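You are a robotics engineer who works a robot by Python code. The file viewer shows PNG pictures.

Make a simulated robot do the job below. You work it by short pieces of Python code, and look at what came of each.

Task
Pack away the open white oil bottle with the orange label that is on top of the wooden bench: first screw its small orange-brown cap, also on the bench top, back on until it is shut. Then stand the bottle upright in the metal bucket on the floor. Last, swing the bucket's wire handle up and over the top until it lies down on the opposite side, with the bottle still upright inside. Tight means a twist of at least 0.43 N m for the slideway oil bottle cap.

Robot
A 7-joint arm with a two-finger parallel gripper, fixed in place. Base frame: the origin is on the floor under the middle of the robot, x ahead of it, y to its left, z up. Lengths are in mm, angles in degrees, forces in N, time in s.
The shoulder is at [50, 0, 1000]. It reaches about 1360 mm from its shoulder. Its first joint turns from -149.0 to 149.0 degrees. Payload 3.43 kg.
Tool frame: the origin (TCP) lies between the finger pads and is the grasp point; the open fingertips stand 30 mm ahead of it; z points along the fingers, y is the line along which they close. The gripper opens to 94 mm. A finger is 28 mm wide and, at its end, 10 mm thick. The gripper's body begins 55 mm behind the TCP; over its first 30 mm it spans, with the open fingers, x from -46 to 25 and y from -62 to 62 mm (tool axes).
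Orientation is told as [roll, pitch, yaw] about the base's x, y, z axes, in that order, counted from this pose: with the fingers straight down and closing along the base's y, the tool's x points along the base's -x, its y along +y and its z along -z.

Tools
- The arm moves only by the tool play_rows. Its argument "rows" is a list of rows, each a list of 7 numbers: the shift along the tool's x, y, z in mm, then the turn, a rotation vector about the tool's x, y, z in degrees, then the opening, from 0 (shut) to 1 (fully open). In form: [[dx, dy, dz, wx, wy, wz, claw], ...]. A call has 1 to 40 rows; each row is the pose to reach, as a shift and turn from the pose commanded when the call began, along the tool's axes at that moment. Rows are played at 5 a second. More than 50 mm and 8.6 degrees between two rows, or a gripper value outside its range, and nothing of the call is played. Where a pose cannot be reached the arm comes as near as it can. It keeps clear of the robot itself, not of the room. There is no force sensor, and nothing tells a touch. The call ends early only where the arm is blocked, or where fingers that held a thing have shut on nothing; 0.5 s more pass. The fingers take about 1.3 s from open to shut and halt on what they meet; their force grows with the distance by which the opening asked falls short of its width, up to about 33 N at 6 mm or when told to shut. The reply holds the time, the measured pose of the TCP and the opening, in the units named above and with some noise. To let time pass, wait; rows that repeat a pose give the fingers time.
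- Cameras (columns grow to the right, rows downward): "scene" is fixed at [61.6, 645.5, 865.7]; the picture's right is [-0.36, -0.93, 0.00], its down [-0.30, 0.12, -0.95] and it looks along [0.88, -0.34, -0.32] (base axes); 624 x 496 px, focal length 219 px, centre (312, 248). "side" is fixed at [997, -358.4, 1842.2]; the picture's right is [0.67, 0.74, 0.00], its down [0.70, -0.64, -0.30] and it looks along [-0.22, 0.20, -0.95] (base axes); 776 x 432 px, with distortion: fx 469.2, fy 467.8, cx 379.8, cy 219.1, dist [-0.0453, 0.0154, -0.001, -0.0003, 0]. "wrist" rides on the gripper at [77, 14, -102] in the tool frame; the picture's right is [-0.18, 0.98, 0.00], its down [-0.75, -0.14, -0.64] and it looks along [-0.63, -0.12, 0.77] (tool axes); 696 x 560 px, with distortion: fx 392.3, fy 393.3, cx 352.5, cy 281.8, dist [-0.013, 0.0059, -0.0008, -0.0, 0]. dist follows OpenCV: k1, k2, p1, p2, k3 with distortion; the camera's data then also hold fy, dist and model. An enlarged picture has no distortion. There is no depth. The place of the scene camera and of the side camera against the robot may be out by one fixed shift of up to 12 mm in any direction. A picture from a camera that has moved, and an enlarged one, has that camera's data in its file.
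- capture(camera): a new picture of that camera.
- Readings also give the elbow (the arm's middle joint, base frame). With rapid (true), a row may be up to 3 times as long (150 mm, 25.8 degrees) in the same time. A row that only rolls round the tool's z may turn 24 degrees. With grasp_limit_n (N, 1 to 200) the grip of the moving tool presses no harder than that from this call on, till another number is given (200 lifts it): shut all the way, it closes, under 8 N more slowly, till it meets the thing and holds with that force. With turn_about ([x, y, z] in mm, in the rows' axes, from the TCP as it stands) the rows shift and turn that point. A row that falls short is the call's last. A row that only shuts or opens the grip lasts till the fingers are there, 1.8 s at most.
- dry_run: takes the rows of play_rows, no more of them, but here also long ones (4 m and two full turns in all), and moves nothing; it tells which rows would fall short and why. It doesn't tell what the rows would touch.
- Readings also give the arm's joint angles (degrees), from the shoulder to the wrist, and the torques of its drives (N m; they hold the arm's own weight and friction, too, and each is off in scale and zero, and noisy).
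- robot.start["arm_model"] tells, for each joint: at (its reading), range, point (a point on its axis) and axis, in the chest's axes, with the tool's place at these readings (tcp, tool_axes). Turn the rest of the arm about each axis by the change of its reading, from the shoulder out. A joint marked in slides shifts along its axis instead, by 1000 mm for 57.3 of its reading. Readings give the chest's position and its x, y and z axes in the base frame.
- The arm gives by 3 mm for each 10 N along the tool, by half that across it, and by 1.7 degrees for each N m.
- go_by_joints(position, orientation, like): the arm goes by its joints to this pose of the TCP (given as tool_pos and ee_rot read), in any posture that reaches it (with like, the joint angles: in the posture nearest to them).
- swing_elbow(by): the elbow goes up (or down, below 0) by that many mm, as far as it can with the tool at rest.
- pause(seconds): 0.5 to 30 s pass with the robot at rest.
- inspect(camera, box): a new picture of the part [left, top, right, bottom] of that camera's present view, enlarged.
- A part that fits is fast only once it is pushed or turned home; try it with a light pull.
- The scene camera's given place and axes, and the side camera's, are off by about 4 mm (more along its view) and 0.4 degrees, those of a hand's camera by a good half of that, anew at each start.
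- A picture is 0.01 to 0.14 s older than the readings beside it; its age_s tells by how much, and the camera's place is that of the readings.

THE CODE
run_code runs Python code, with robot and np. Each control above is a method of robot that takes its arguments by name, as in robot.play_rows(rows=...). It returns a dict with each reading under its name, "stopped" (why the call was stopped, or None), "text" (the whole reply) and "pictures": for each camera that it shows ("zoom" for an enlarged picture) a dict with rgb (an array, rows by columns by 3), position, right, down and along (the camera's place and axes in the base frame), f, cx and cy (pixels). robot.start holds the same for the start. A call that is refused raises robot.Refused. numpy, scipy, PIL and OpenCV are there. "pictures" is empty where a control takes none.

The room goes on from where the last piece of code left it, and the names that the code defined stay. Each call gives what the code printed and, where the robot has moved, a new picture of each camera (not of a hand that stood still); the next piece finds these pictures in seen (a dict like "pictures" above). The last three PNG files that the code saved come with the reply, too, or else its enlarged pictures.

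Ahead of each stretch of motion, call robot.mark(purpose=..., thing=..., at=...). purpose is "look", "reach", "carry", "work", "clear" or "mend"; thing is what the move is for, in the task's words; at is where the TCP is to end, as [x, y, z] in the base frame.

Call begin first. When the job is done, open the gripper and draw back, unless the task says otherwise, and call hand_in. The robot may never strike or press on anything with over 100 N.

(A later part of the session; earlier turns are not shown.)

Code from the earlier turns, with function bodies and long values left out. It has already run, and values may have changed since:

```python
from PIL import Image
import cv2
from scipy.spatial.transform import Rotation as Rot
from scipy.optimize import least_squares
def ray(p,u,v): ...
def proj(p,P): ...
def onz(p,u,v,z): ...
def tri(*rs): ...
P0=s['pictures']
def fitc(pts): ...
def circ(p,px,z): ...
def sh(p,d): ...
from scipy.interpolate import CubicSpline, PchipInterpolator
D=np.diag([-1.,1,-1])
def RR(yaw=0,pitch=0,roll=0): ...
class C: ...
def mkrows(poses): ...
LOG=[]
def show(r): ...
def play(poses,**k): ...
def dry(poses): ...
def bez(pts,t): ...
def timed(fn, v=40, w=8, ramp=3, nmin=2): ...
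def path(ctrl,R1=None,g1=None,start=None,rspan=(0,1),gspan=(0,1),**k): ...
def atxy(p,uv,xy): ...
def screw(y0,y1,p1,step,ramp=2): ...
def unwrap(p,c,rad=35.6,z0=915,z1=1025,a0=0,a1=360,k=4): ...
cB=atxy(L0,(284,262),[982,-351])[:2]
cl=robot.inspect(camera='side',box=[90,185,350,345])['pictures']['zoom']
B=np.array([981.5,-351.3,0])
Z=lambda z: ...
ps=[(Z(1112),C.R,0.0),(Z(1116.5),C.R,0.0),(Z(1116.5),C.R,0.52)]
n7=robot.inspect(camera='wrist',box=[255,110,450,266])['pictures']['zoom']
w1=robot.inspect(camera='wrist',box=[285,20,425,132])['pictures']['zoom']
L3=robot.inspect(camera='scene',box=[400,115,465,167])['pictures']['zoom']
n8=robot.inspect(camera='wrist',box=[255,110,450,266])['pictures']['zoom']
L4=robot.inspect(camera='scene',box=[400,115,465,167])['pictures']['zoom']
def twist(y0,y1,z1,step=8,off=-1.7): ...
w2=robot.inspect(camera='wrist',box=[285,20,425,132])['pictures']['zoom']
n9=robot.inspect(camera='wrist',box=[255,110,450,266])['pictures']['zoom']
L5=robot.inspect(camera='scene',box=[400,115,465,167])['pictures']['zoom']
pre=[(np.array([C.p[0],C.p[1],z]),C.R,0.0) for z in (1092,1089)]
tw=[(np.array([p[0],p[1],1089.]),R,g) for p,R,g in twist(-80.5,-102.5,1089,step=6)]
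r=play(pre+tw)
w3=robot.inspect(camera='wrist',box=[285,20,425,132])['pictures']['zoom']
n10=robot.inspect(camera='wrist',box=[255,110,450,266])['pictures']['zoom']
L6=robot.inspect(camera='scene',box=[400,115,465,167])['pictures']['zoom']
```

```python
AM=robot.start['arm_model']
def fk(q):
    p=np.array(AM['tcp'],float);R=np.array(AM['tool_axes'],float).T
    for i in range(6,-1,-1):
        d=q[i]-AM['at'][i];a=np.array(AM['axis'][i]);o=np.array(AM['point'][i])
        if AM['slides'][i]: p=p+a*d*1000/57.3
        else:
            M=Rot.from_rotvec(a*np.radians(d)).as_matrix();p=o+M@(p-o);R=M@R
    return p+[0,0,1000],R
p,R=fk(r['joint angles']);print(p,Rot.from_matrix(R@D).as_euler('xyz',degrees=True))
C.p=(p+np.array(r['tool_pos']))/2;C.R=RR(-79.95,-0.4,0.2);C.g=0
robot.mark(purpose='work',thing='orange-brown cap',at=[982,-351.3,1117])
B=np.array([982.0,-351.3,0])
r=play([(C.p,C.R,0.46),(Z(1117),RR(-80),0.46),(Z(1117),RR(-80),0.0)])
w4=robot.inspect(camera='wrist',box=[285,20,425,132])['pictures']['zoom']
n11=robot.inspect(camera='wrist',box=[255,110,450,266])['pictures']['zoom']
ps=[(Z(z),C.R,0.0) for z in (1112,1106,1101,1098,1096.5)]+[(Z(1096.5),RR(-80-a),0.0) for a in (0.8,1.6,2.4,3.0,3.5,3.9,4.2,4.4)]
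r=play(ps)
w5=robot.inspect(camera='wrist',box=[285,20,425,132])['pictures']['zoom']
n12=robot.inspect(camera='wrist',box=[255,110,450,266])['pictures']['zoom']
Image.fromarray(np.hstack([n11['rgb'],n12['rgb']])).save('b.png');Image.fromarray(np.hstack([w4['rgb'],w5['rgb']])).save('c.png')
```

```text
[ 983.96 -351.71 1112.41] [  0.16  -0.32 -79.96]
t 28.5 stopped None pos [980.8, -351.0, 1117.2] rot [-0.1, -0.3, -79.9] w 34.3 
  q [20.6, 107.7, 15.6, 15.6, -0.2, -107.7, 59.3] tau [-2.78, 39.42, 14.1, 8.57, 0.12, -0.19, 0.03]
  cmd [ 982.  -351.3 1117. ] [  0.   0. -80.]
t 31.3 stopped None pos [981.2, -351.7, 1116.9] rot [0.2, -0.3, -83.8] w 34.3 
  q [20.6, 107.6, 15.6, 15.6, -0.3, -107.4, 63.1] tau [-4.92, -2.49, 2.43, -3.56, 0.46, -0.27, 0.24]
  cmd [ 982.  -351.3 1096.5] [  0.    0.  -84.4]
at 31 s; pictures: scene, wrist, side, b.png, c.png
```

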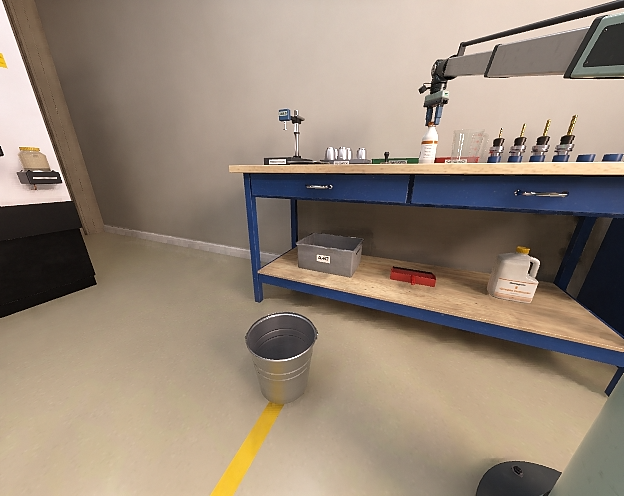

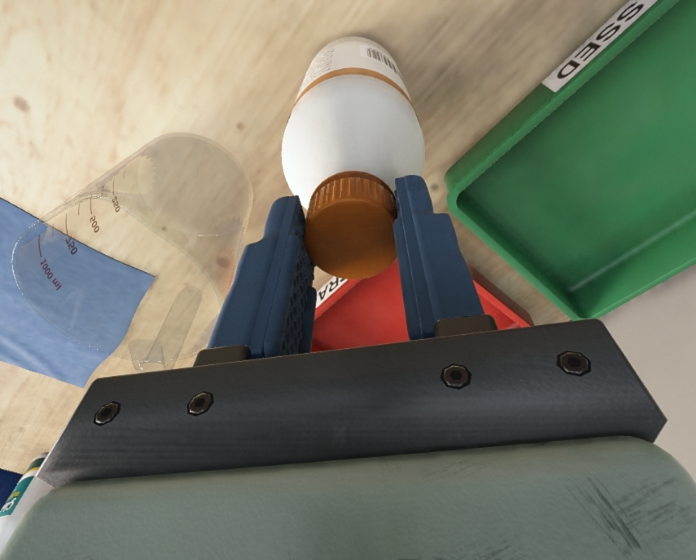

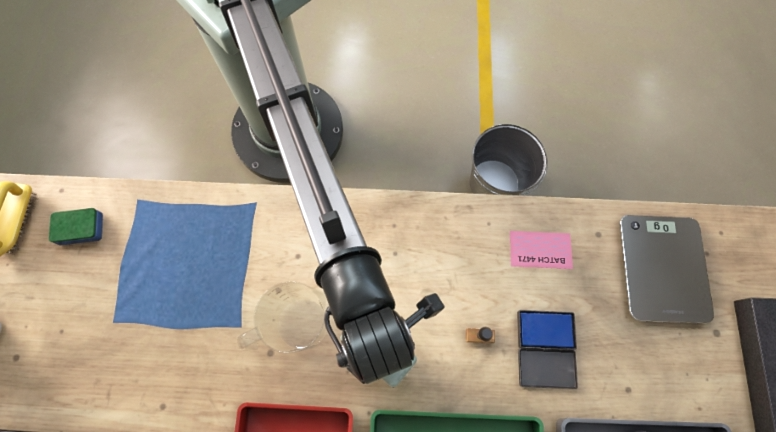

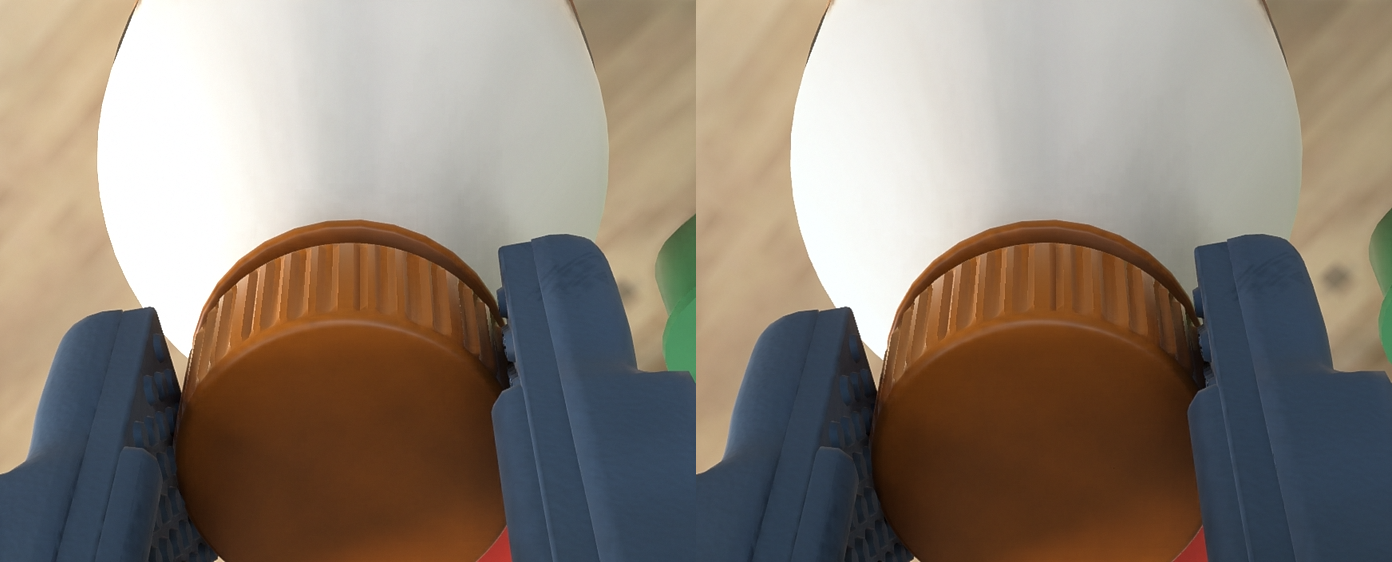

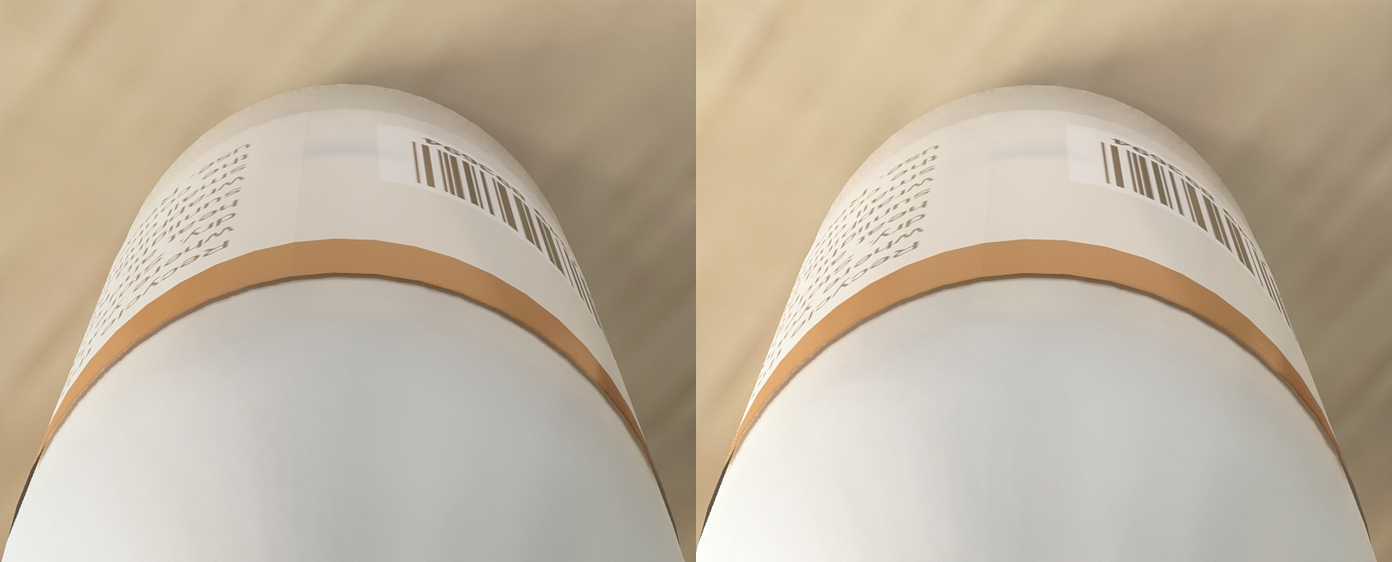

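```python
SOFF=np.array([2.1,-5,-3.7])
S=sh(P0['side'],SOFF)
for uv in [(137,199),(257,202),(241,328),(113,322),(187,263),(205,255)]: print(uv,onz(S,*uv,900))
j1=robot.inspect(camera='side',box=[225,270,345,365])['pictures']['zoom']
k1=robot.inspect(camera='wrist',box=[0,200,240,400])['pictures']['zoom']
k2=robot.inspect(camera='scene',box=[470,120,624,190])['pictures']['zoom']
print('jug top',circ(S,[(291,283),(328,316),(291,351),(255,316)],1065),'jug base',circ(S,[(304,298),(327,323),(303,349),(278,324)],900),'handle',onz(S,240,345,1040))
```

```text
(137, 199) [ 393.77 -518.42  900.  ]
(257, 202) [ 574.55 -330.34  900.  ]
(241, 328) [ 761.81 -516.33  900.  ]
(113, 322) [ 581.01 -700.5   900.  ]
(187, 263) [ 582.62 -519.36  900.  ]
(205, 255) [ 593.97 -481.66  900.  ]
jug top (array([ 843.91, -416.64]), np.float64(57.34269468216117), np.float64(2.326896501068423)) jug base (array([ 835.8 , -420.29]), np.float64(48.93550076524942), np.float64(0.671743165427576)) handle [ 818.16 -511.73 1040.  ]
at 31 s; pictures: 078_zoom.png, 079_zoom.png, 080_zoom.png
```

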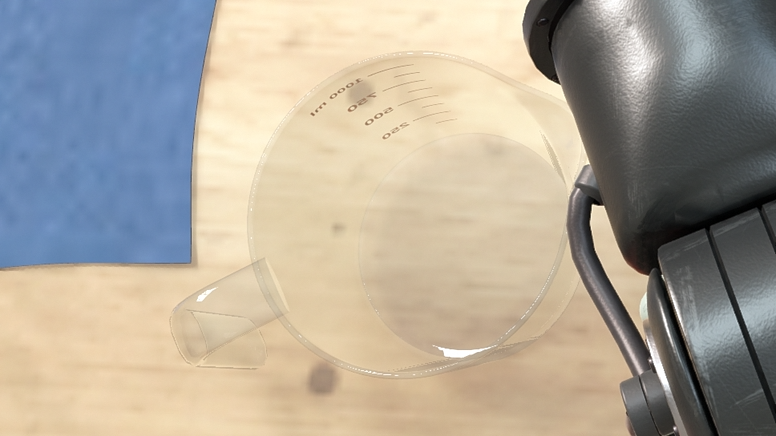

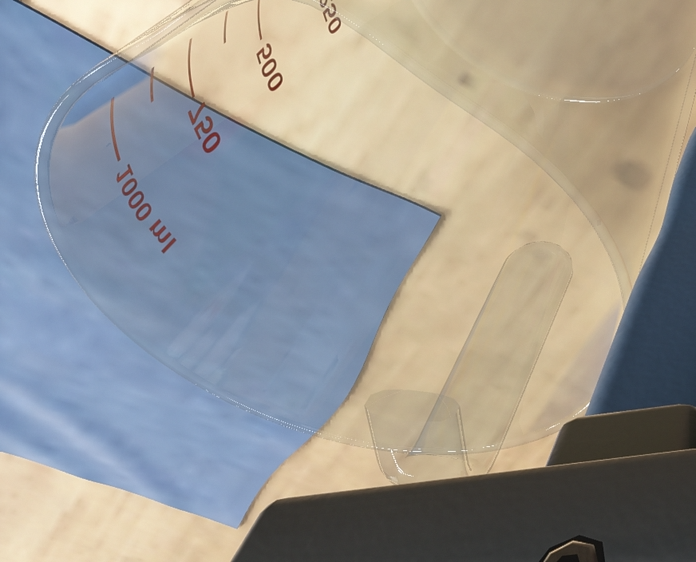

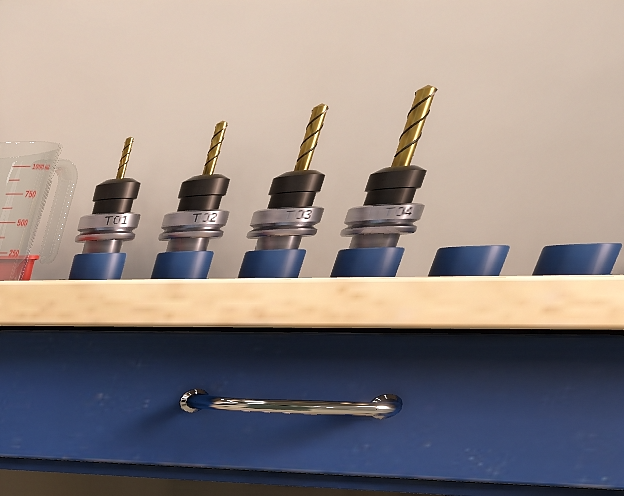

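```python
def spl(way,R1=None,g1=None,start=None,rspan=(0,1),gspan=(0,1),**k):
    p0,R0,g0=start or (C.p,C.R,C.g)
    R1=R0 if R1 is None else R1; g1=g0 if g1 is None else g1
    W=np.array([p0]+list(way),float);d=np.r_[0,np.cumsum(np.linalg.norm(np.diff(W,axis=0),axis=1))];d/=d[-1]
    f=PchipInterpolator(d,W);rv=Rot.from_matrix(R0.T@R1).as_rotvec()
    def fn(t):
        a=np.clip((t-rspan[0])/(rspan[1]-rspan[0]),0,1);b=np.clip((t-gspan[0])/(gspan[1]-gspan[0]),0,1)
        return f(t),R0@Rot.from_rotvec(rv*a).as_matrix(),g0+(g1-g0)*b
    return timed(fn,**k)
B=np.array([605.,-495,0])
ps=spl([[982,-351.3,1130],[975,-315,1160],[925,-255,1168],[820,-235,1168],[690,-320,1168],[615,-460,1160],Z(1135),Z(1122)],RR(-60),0.0,rspan=(0.08,0.95),v=42)
print(len(ps),min(np.linalg.norm(p[0][:2]-[840,-418]) for p in ps),min(np.linalg.norm(p[0][:2]-[865,-345]) for p in ps))
ps+= [(Z(1118),RR(-60),0.0),(Z(1115),RR(-60),0.0)]
dry(ps)
robot.mark(purpose='carry',thing='white oil bottle',at=[605,-495,1118])
r=play(ps)
w6=robot.inspect(camera='wrist',box=[250,0,460,168])['pictures']['zoom']
L7=robot.inspect(camera='scene',box=[490,90,600,180])['pictures']['zoom']
```

```text
19 156.88495785128669 105.01268679760284
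would fall short: row 11, 12, 13, 14, 15, 16, 17, 18, 19, 20, 21 (row 11: joint 6 at its end (1 is at the shoulder); short by 41.0 mm and 2.0 degrees; no clear posture reaches the last pose from here; it does with the tool turned by [7.0, -13.0, 0.0] degrees about the base axes)
t 34.4 stopped None pos [755.2, -264.4, 1168.0] rot [0.6, -0.6, -71.8] w 34.3 
  q [20.4, 116.1, 9.6, 9.6, -0.2, -115.3, 51.3] tau [-2.56, 29.87, 19.98, 13.35, 0.15, -0.03, -0.05]
  cmd [ 605. -495. 1115.] [  0.   0. -60.]
at 34 s; pictures: scene, wrist, side, 083_zoom.png, 084_zoom.png
```

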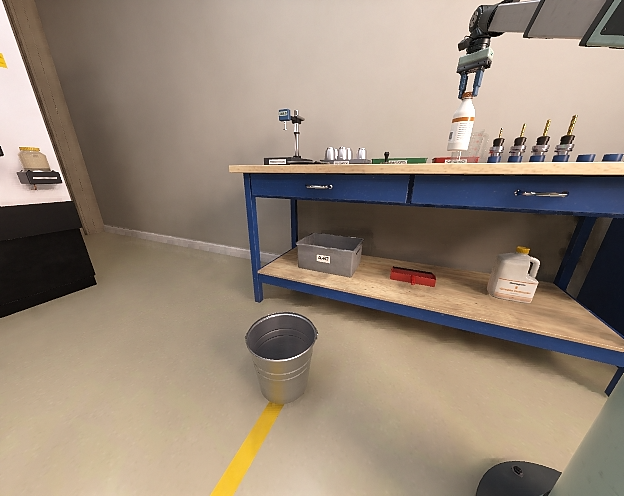

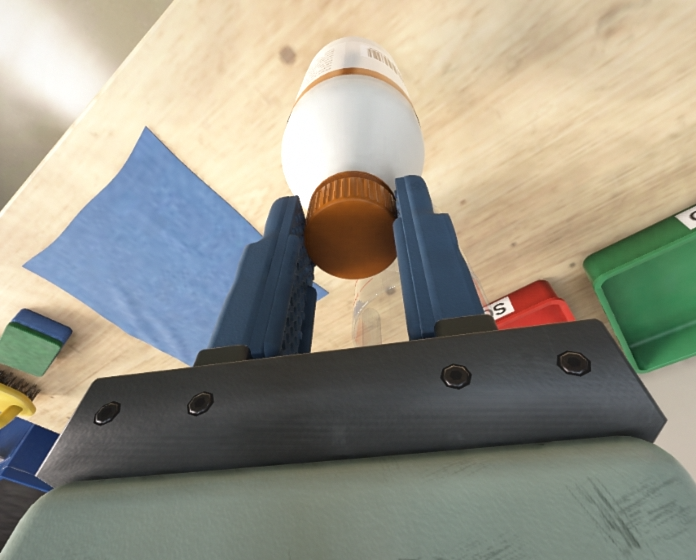

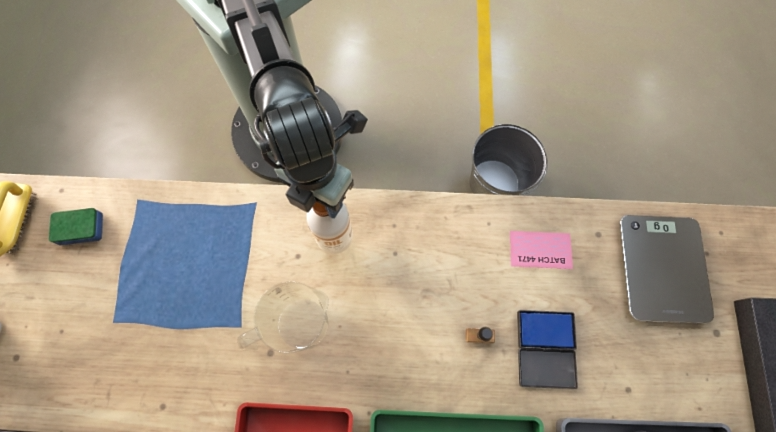

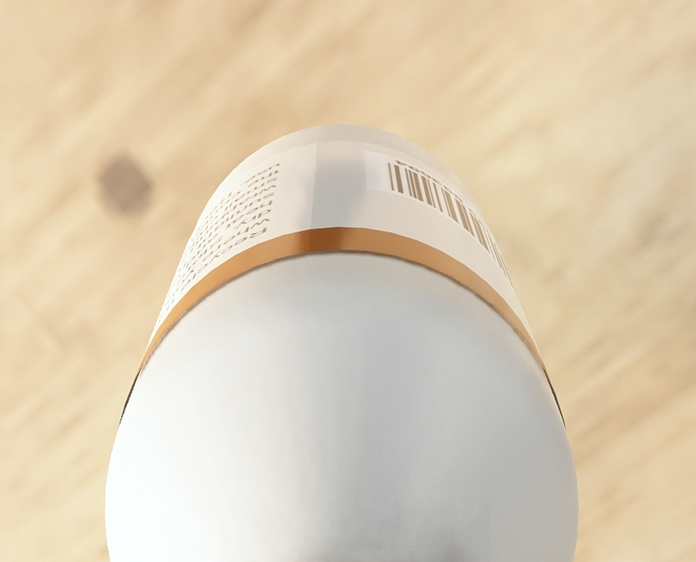

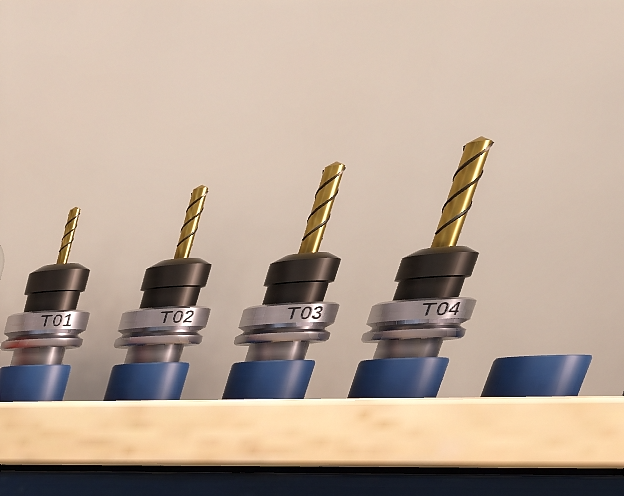

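```python
print(r['text']);print(ps[9][0],ps[10][0],Rot.from_matrix(ps[10][1]@D).as_euler('xyz',degrees=True))
p,R=fk(r['joint angles']);print(p,Rot.from_matrix(R@D).as_euler('xyz',degrees=True))
pw=seen['wrist'];print(pw['position'])
```

```text
clock: 34.4
tool_pos: [755.2, -264.4, 1168.0]
ee_rot: [0.6, -0.6, -71.8]
width: 34.3
joint angles: [20.4, 116.1, 9.6, 9.6, -0.2, -115.3, 51.3]
joint torques: [-2.56, 29.87, 19.98, 13.35, 0.15, -0.03, -0.05]
elbow: [667.2, -226.5, 1322.4]
out of reach, approached as far as the arm can: row 11 (row 11: joint 6 at its end (1 is at the shoulder); short by 42.0 mm and 2.0 degrees)
joints allow a turn about the tool's z of: [120.0, -20.0]
chest position: [-0.7, 0.3, 1000.4]
chest axes: [[1.0, 0.0, -0.0001], [0.0, 1.0, 0.0], [0.0001, 0.0, 1.0]]
[ 752.24 -262.1  1168.  ] [ 721.02 -288.07 1168.  ] [  0.     0.   -70.04]
[ 755.5  -263.01 1167.49] [  0.51  -0.64 -71.79]
[ 743.5 -185.9 1268.5]
at 34 s; pictures: none, as the robot has not moved
```

```python
t0=robot.dry_run(rows=[[0,0,5,0,0,0,0]])['text'];print(t0)
C.p=np.array([755.2,-263.5,1167.8]);C.R=RR(-71.85,-0.5,0.5);C.g=0
def go(poses,**k):
    t=robot.dry_run(rows=mkrows(poses))['text']
    if 'every row is in reach' not in t: raise RuntimeError(t)
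    return play(poses,**k)
B=np.array([603.,-505,0])
ps=spl([[725,-308,1146],[680,-392,1138],[630,-473,1137],[606,-502,1130],Z(1122)],RR(-60),0.0,v=38)
print(len(ps),min(np.linalg.norm(p[0][:2]-[840,-418]) for p in ps),max(np.degrees(np.arctan2(p[0][2]-800,np.hypot(p[0][0]-50,p[0][1]))) for p in ps))
ps+= [(Z(1119),RR(-60),0.0),(Z(1116),RR(-60),0.0)]
assert 'every row' in t0
robot.mark(purpose='carry',thing='white oil bottle',at=[603,-505,1118])
r=go(ps)
w6=robot.inspect(camera='wrist',box=[250,0,460,168])['pictures']['zoom']
L7=robot.inspect(camera='scene',box=[490,90,600,180])['pictures']['zoom']
```

```text
every row is in reach
11 154.0525252571708 25.834340357415655
Traceback (most recent call last):
  File "code23", line 14, in <module>
    r=go(ps)
  File "code23", line 6, in go
    if 'every row is in reach' not in t: raise RuntimeError(t)
                                         ^^^^^^^^^^^^^^^^^^^^^
RuntimeError: would fall short: row 10, 11, 12, 13 (row 10: the arm would meet the robot's body; short by 20.0 mm and 1.0 degrees; another posture of the arm reaches the last pose)
at 34 s; pictures: scene, wrist, side
```

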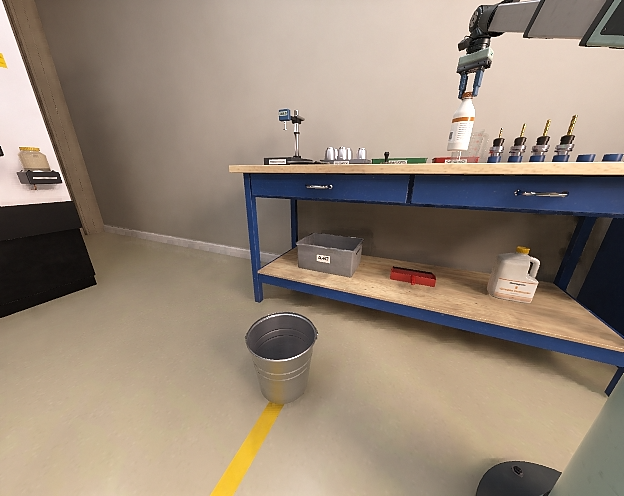

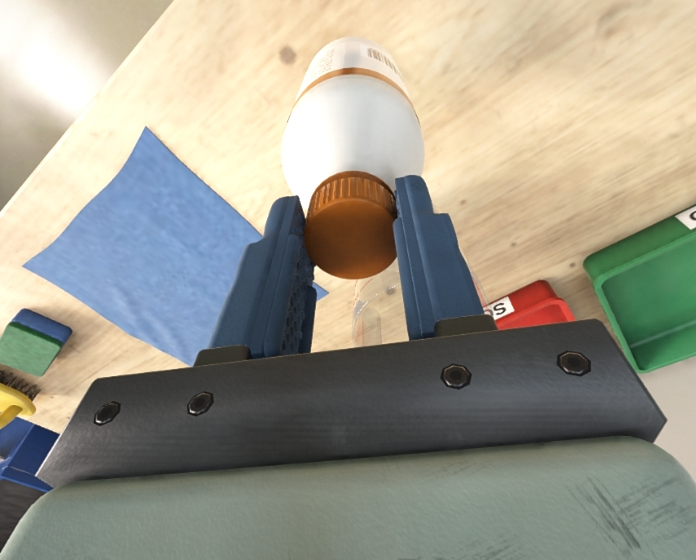

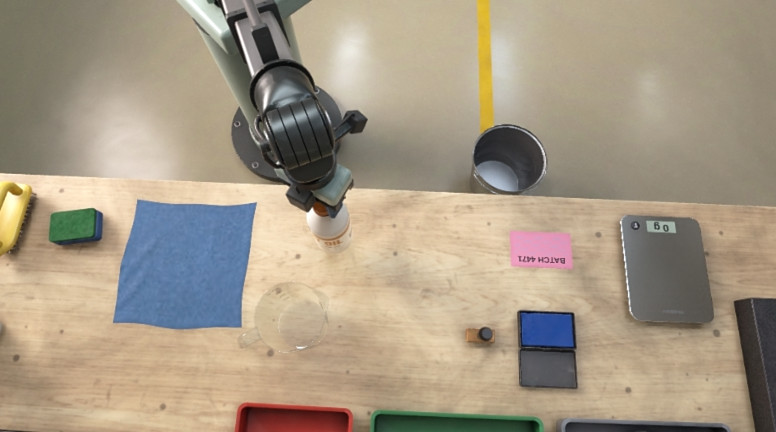

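```python
ps=spl([[727,-306,1143],[680,-392,1137],[630,-473,1137],[606,-502,1130],Z(1122)],RR(-94),0.0,v=38)
ps+= [(Z(1119),RR(-94),0.0),(Z(1116),RR(-94),0.0)]
r=go(ps)
w6=robot.inspect(camera='wrist',box=[250,0,460,168])['pictures']['zoom']
L7=robot.inspect(camera='scene',box=[490,90,600,180])['pictures']['zoom']
```

```text
t 37.2 stopped None pos [602.4, -503.1, 1117.7] rot [0.3, -0.2, -93.7] w 34.3 
  q [42.3, 113.1, 8.9, 8.9, 0.0, -112.7, 51.4] tau [-1.71, 25.2, 16.1, 9.57, 0.19, -0.17, -0.1]
  cmd [ 603. -505. 1116.] [  0.   0. -94.]
at 37 s; pictures: scene, wrist, side, 091_zoom.png, 092_zoom.png
```

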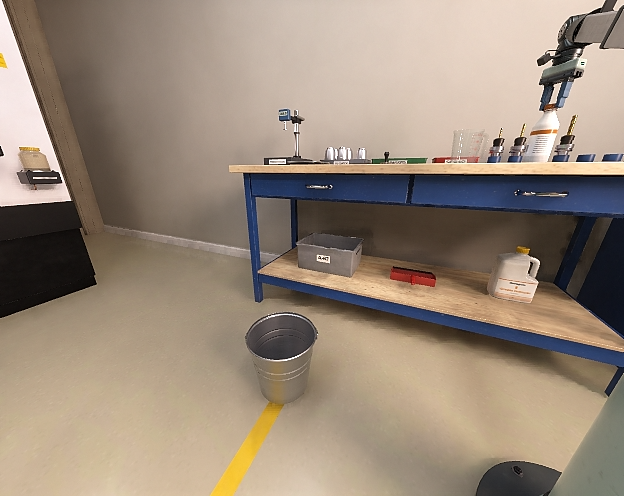

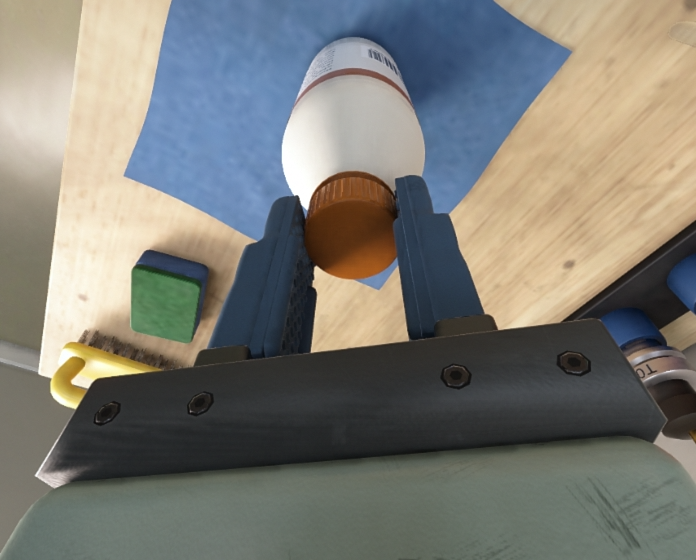

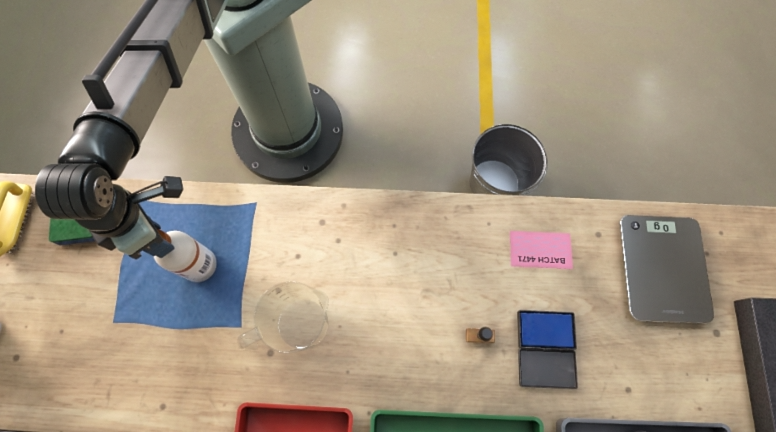

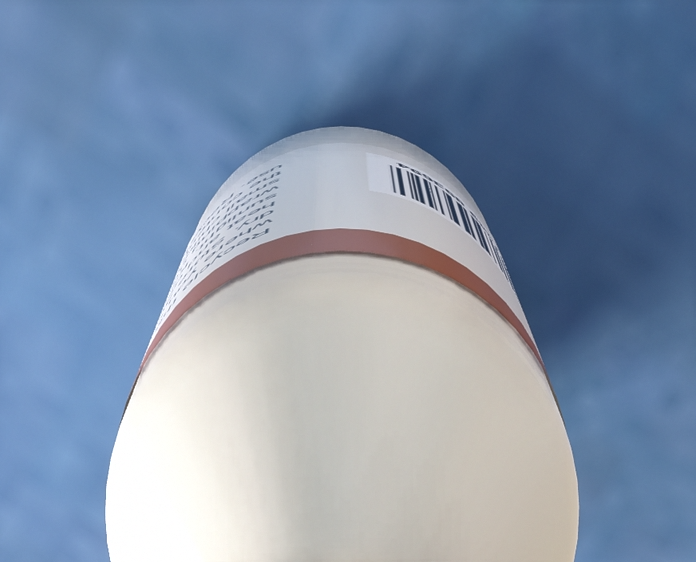

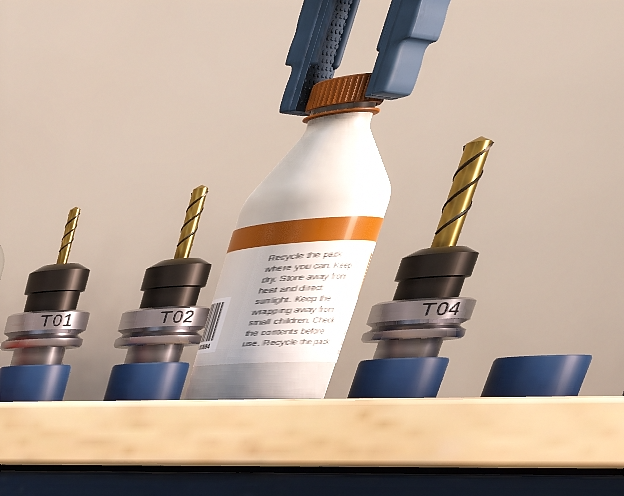

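```python
robot.mark(purpose='work',thing='orange-brown cap',at=[603,-505,1117])
w7=robot.inspect(camera='wrist',box=[285,20,425,132])['pictures']['zoom']
n13=robot.inspect(camera='wrist',box=[255,110,450,266])['pictures']['zoom']
s1=robot.inspect(camera='side',box=[90,185,350,345])['pictures']['zoom']
ps=[(Z(z),C.R,0.0) for z in (1112,1108,1105.5)]+[(Z(1105.5),RR(-94-a),0.0) for a in (1.5,3.5,5.5,7,8)]
r=go(ps)
w8=robot.inspect(camera='wrist',box=[285,20,425,132])['pictures']['zoom']
n14=robot.inspect(camera='wrist',box=[255,110,450,266])['pictures']['zoom']
s2=robot.inspect(camera='side',box=[90,185,350,345])['pictures']['zoom']
Image.fromarray(np.hstack([s1['rgb'],s2['rgb']])).save('a.png')
Image.fromarray(np.hstack([n13['rgb'],n14['rgb']])).save('b.png');Image.fromarray(np.hstack([w7['rgb'],w8['rgb']])).save('c.png')
```

```text
t 39.0 stopped None pos [601.5, -502.8, 1117.9] rot [0.4, -0.2, -101.3] w 34.3 
  q [42.4, 113.0, 8.9, 8.9, 0.1, -112.6, 58.9] tau [-3.16, 6.27, 6.44, -1.1, 0.43, -0.14, 0.07]
  cmd [ 603.  -505.  1105.5] [   0.    0. -102.]
at 39 s; pictures: scene, wrist, side, a.png, b.png, c.png
```

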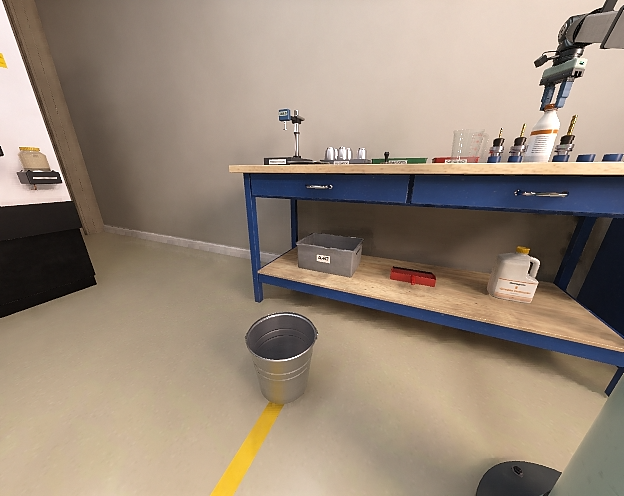

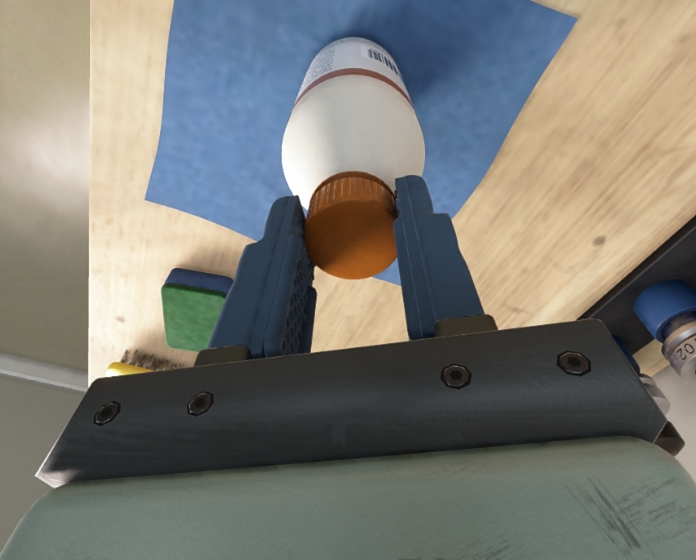

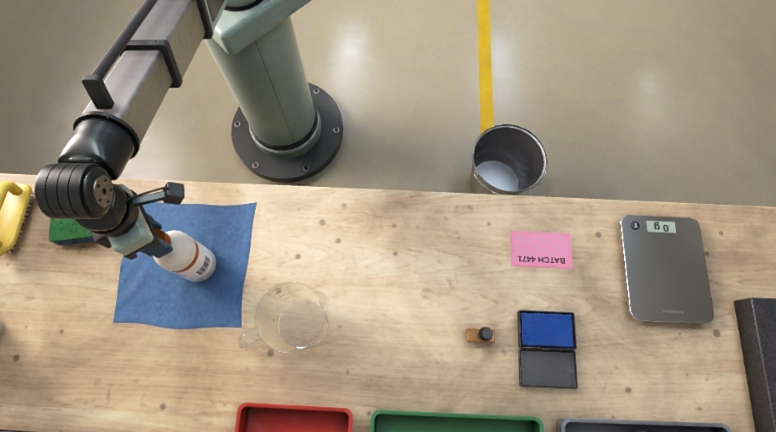

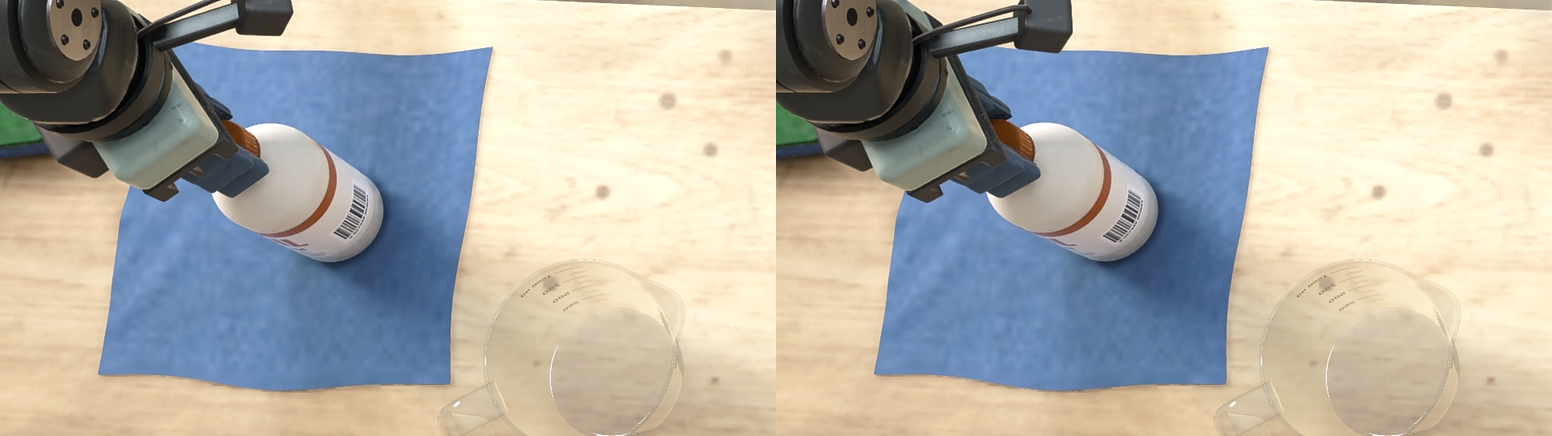

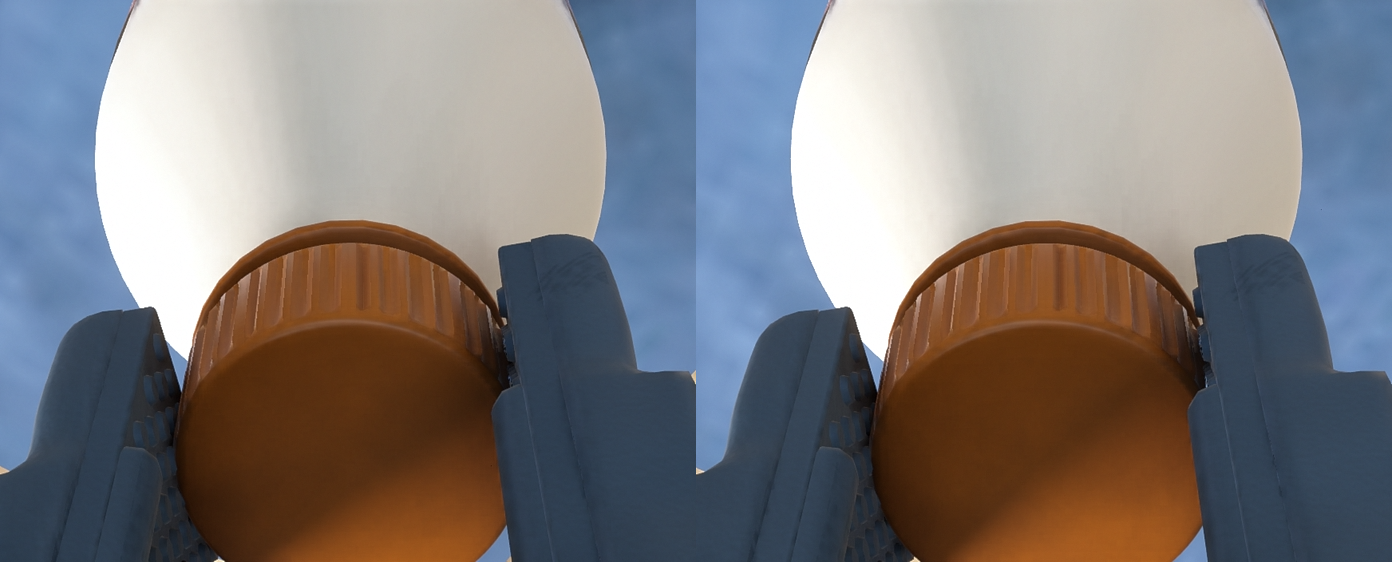

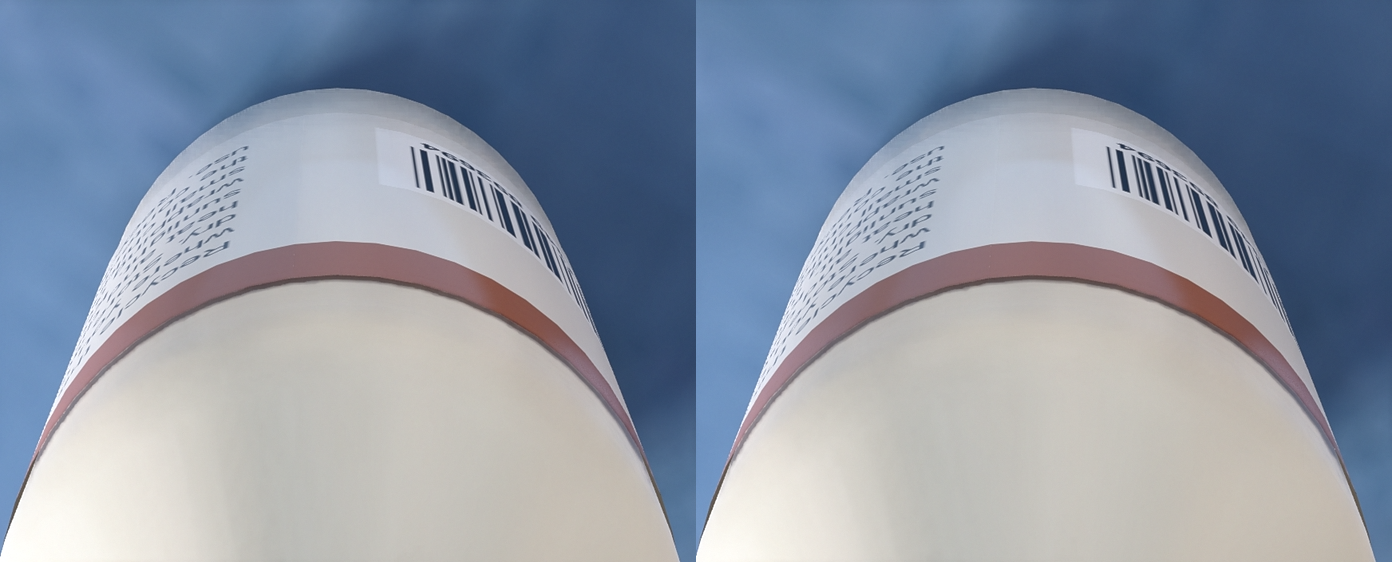

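```python
for i in range(2):
    r=robot.pause(seconds=0.5);show(r)
a=cv2.cvtColor(cl['rgb'],cv2.COLOR_RGB2GRAY).astype(np.float32);b=cv2.cvtColor(s2['rgb'],cv2.COLOR_RGB2GRAY).astype(np.float32)
for nm,(u,v) in dict(tr=(490,48),bl=(100,374),br=(450,384),near=(320,300),near2=(370,110)).items():
    print(nm,cv2.phaseCorrelate(a[v-24:v+24,u-24:u+24].copy(),b[v-24:v+24,u-24:u+24].copy(),cv2.createHanningWindow((48,48),cv2.CV_32F)))
W=robot.capture(camera='wrist')['pictures']['wrist']
print('sponge',[onz(S,*uv,932) for uv in [(50,212),(96,208),(97,238),(50,242),(73,225)]])
sp=robot.inspect(camera='wrist',box=[90,240,270,385])['pictures']['zoom']
rk=robot.inspect(camera='wrist',box=[500,220,696,440])['pictures']['zoom']
tr=robot.inspect(camera='scene',box=[250,100,500,200])['pictures']['zoom']
```

```text
t 39.5 stopped None pos [601.7, -502.5, 1117.9] rot [0.2, -0.4, -101.5] w 34.3 
  q [42.3, 113.0, 8.9, 8.9, -0.2, -112.6, 59.2] tau [-3.79, 6.28, 6.41, -0.7, 0.41, -0.08, 0.04]
  cmd [ 603.  -505.  1105.5] [   0.    0. -102.]
t 40.0 stopped None pos [601.6, -502.5, 1117.9] rot [0.1, -0.4, -101.5] w 34.3 
  q [42.3, 113.0, 8.9, 8.9, -0.2, -112.7, 59.2] tau [-3.53, 6.22, 6.23, -0.92, 0.56, -0.1, 0.0]
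  cmd [ 603.  -505.  1105.5] [   0.    0. -102.]
tr ((-0.059014729006587885, -0.00517242962084552), 0.9799644607636664)
bl ((-0.10919189668428686, 0.17824649420795424), 1.02040102539791)
br ((-0.3918458232076354, 0.03672642221228273), 1.051897840367423)
near ((0.1439352892536725, 0.0951658392400958), 0.9353129354616007)
near2 ((-0.2094768803702145, -0.08055189048757327), 1.0003285234173138)
sponge [array([ 314.42, -665.47,  932.  ]), array([ 372.77, -588.3 ,  932.  ]), array([ 429.92, -621.47,  932.  ]), array([ 371.42, -698.68,  932.  ]), array([ 372.11, -643.98,  932.  ])]
at 40 s; pictures: scene, wrist, side, 106_zoom.png, 107_zoom.png, 108_zoom.png
```

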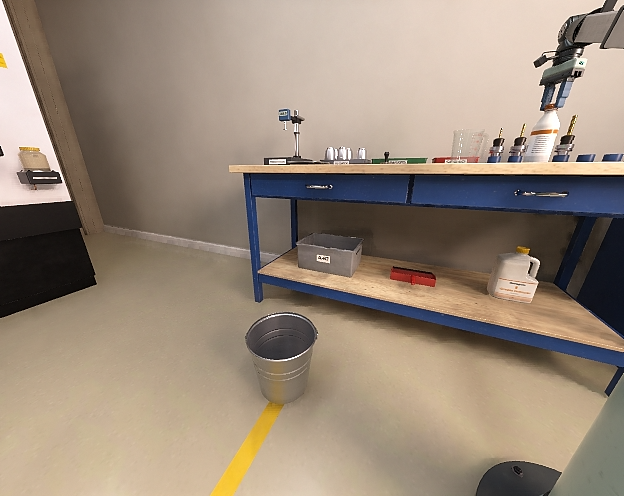

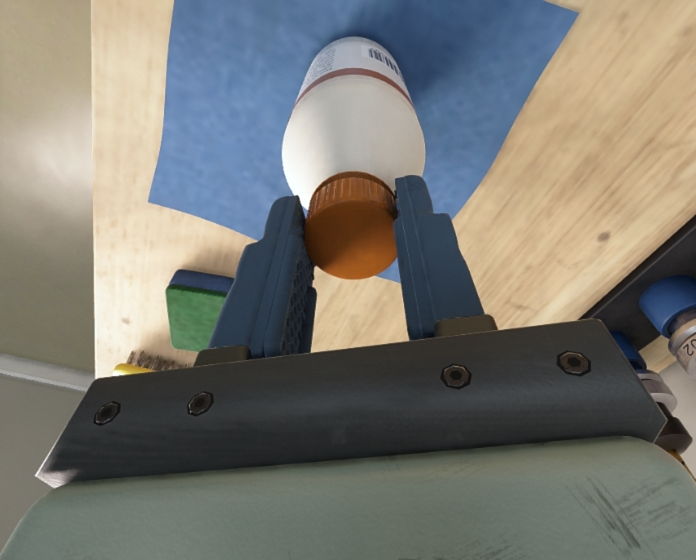

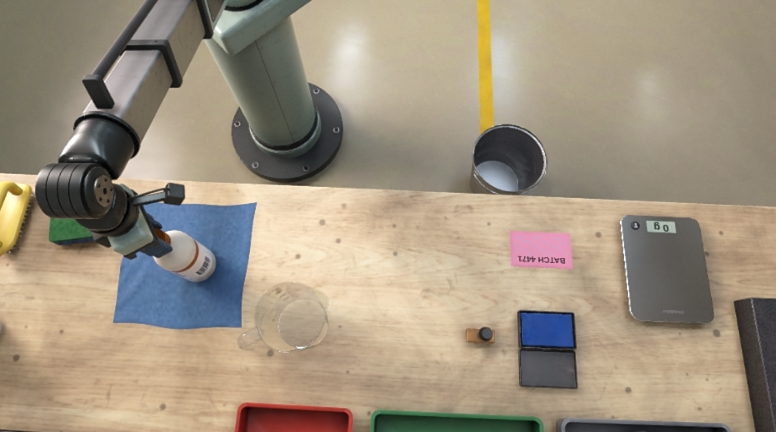

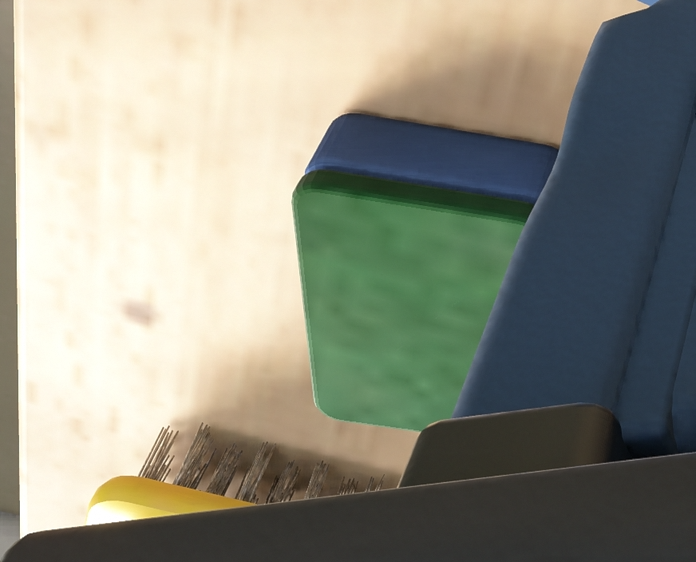

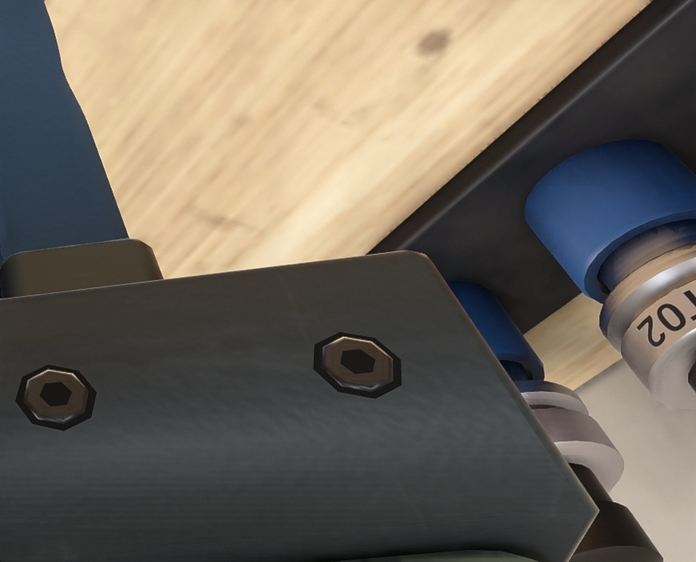

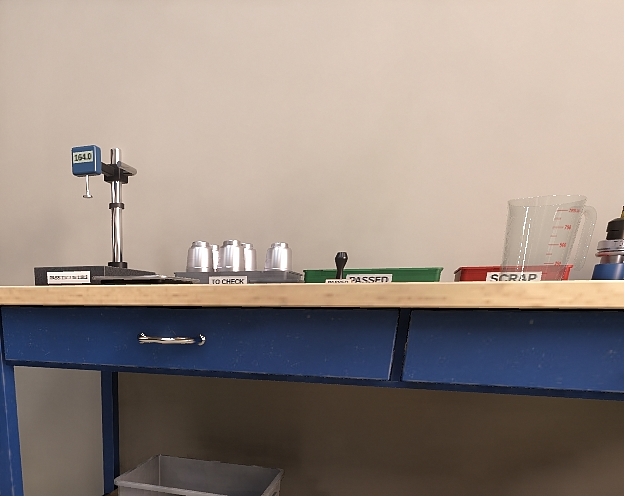

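```python
import glob
fs=sorted(glob.glob('*wrist*.png'));print(fs)
print(Image.open(fs[-1]).info)
print([ (l[2]['clock'],list(l[2]['pictures'].keys())) for l in LOG])
print(W['age_s'],seen['wrist']['age_s'],w8['age_s'],w2['age_s'])
```

```text
[]
Traceback (most recent call last):
  File "code27", line 4, in <module>
    print(Image.open(fs[-1]).info)
                     ~~^^^^
IndexError: list index out of range
at 40 s; pictures: none, as the robot has not moved
```

```python
import os
print(sorted(os.listdir('.')))
print([ (l[2]['clock'],list(l[2]['pictures'].keys())) for l in LOG])
print(W['age_s'],seen['wrist']['age_s'],w8['age_s'],w2['age_s'])
```

```text
['.link', '.mark', '.new', '.shown', 'a.png', 'b.png', 'c.png', 'now.json', 'pics', 'printed.txt']
[(3.0, []), (5.6, []), (9.1, []), (10.9, []), (15.1, []), (16.6, []), (18.1, []), (22.9, []), (23.9, []), (25.3, []), (26.2, []), (28.5, []), (31.3, []), (34.4, []), (37.2, []), (39.0, [])]
0.103 0.103 0.12 0.105
at 40 s; pictures: none, as the robot has not moved
```

```python
fs=sorted(glob.glob('pics/*wrist*.png'));print(fs)
print(Image.open(fs[-1]).info)
```

```text
['pics/000_wrist.png', 'pics/001_wrist.png', 'pics/010_wrist.png', 'pics/012_wrist.png', 'pics/013_wrist.png', 'pics/014_wrist.png', 'pics/015_wrist.png', 'pics/016_wrist.png', 'pics/017_wrist.png', 'pics/022_wrist.png', 'pics/028_wrist.png', 'pics/033_wrist.png', 'pics/037_wrist.png', 'pics/042_wrist.png', 'pics/047_wrist.png', 'pics/052_wrist.png', 'pics/060_wrist.png', 'pics/065_wrist.png', 'pics/070_wrist.png', 'pics/077_wrist.png', 'pics/085_wrist.png', 'pics/088_wrist.png', 'pics/093_wrist.png', 'pics/102_wrist.png', 'pics/105_wrist.png', 'pics/109_wrist.png']
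{}
at 40 s; pictures: none, as the robot has not moved
```

```python
def wcam(p,R):
    q=dict(P0['wrist']);R0=RR(0.1,0,-0.1)
    q['position']=np.array(p)+R@[77,14,-102]
    for k in ('right','down','along'): q[k]=R@R0.T@P0['wrist'][k]
    return q
mask=np.full((560,696),255,np.uint8)
cv2.fillPoly(mask,[np.array([(30,560),(30,470),(85,365),(185,335),(265,185),(270,120),(325,25),(380,25),(435,130),(435,165),(505,305),(610,305),(680,420),(696,560)])],0)
def reg(fa,fb,p,yaw,dy):
    A=cv2.imread(f'pics/{fa}_wrist.png',0);Bi=cv2.imread(f'pics/{fb}_wrist.png',0)
    ca=wcam(p,RR(yaw))
    sift=cv2.SIFT_create(contrastThreshold=0.01)
    ka,da=sift.detectAndCompute(A,mask);kb,db=sift.detectAndCompute(Bi,mask)
    m=[x for x,y in cv2.BFMatcher().knnMatch(da,db,k=2) if x.distance<0.75*y.distance]
    X=np.array([onz(ca,*ka[x.queryIdx].pt,900) for x in m]);U=np.array([kb[x.trainIdx].pt for x in m])
    f=lambda x:(proj(wcam(np.array(p)+x[:3],RR(yaw+dy+x[3],x[4],x[5])),X)-U).ravel()
    o=least_squares(f,np.zeros(6),loss='cauchy',f_scale=0.5)
    print(fa,fb,len(m),(np.abs(o.fun)<0.7).mean(),'shift',o.x[:3],'yaw lag',round(o.x[3],2),'tilt',o.x[4:])
reg('042','047',[981,-351,1117],169.9,0)
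reg('093','102',[602,-503,1118],-93.7,-8)
reg('093','109',[602,-503,1118],-93.7,-8)
reg('102','109',[602,-503,1118],-101.3,0)
reg('070','077',[981,-351,1117],-79.9,-4.4)
reg('052','060',[981,-351,1117],-50.3,-30)
reg('037','060',[981,-351,1118],-81.4,1)
reg('060','065',[981,-351,1116],-79.6,0)
```

```text
042 047 13 0.23076923076923078 shift [158.09 169.72  78.04] yaw lag -5.82 tilt [-21.13  48.25]
093 102 279 0.7491039426523297 shift [-0.97 -0.45 -0.29] yaw lag 0.99 tilt [-0.01 -0.  ]
093 109 264 0.7272727272727273 shift [-1.06 -0.27 -0.32] yaw lag 0.05 tilt [-0.19 -0.09]
102 109 300 0.7766666666666666 shift [-0.13  0.19 -0.04] yaw lag -0.93 tilt [-0.19 -0.09]
070 077 245 0.636734693877551 shift [-1.86 -0.28  4.86] yaw lag 0.79 tilt [ 0.15 -0.02]
052 060 24 0.14583333333333334 shift [   7.05 -187.69    1.07] yaw lag 12.94 tilt [45.47 20.4 ]
037 060 23 0.13043478260869565 shift [ 189.15 -101.74  -42.52] yaw lag -3.94 tilt [ 35.63 -25.23]
060 065 77 0.512987012987013 shift [-1.96  4.98  0.89] yaw lag -28.68 tilt [-0.57  1.  ]
at 40 s; pictures: none, as the robot has not moved
```

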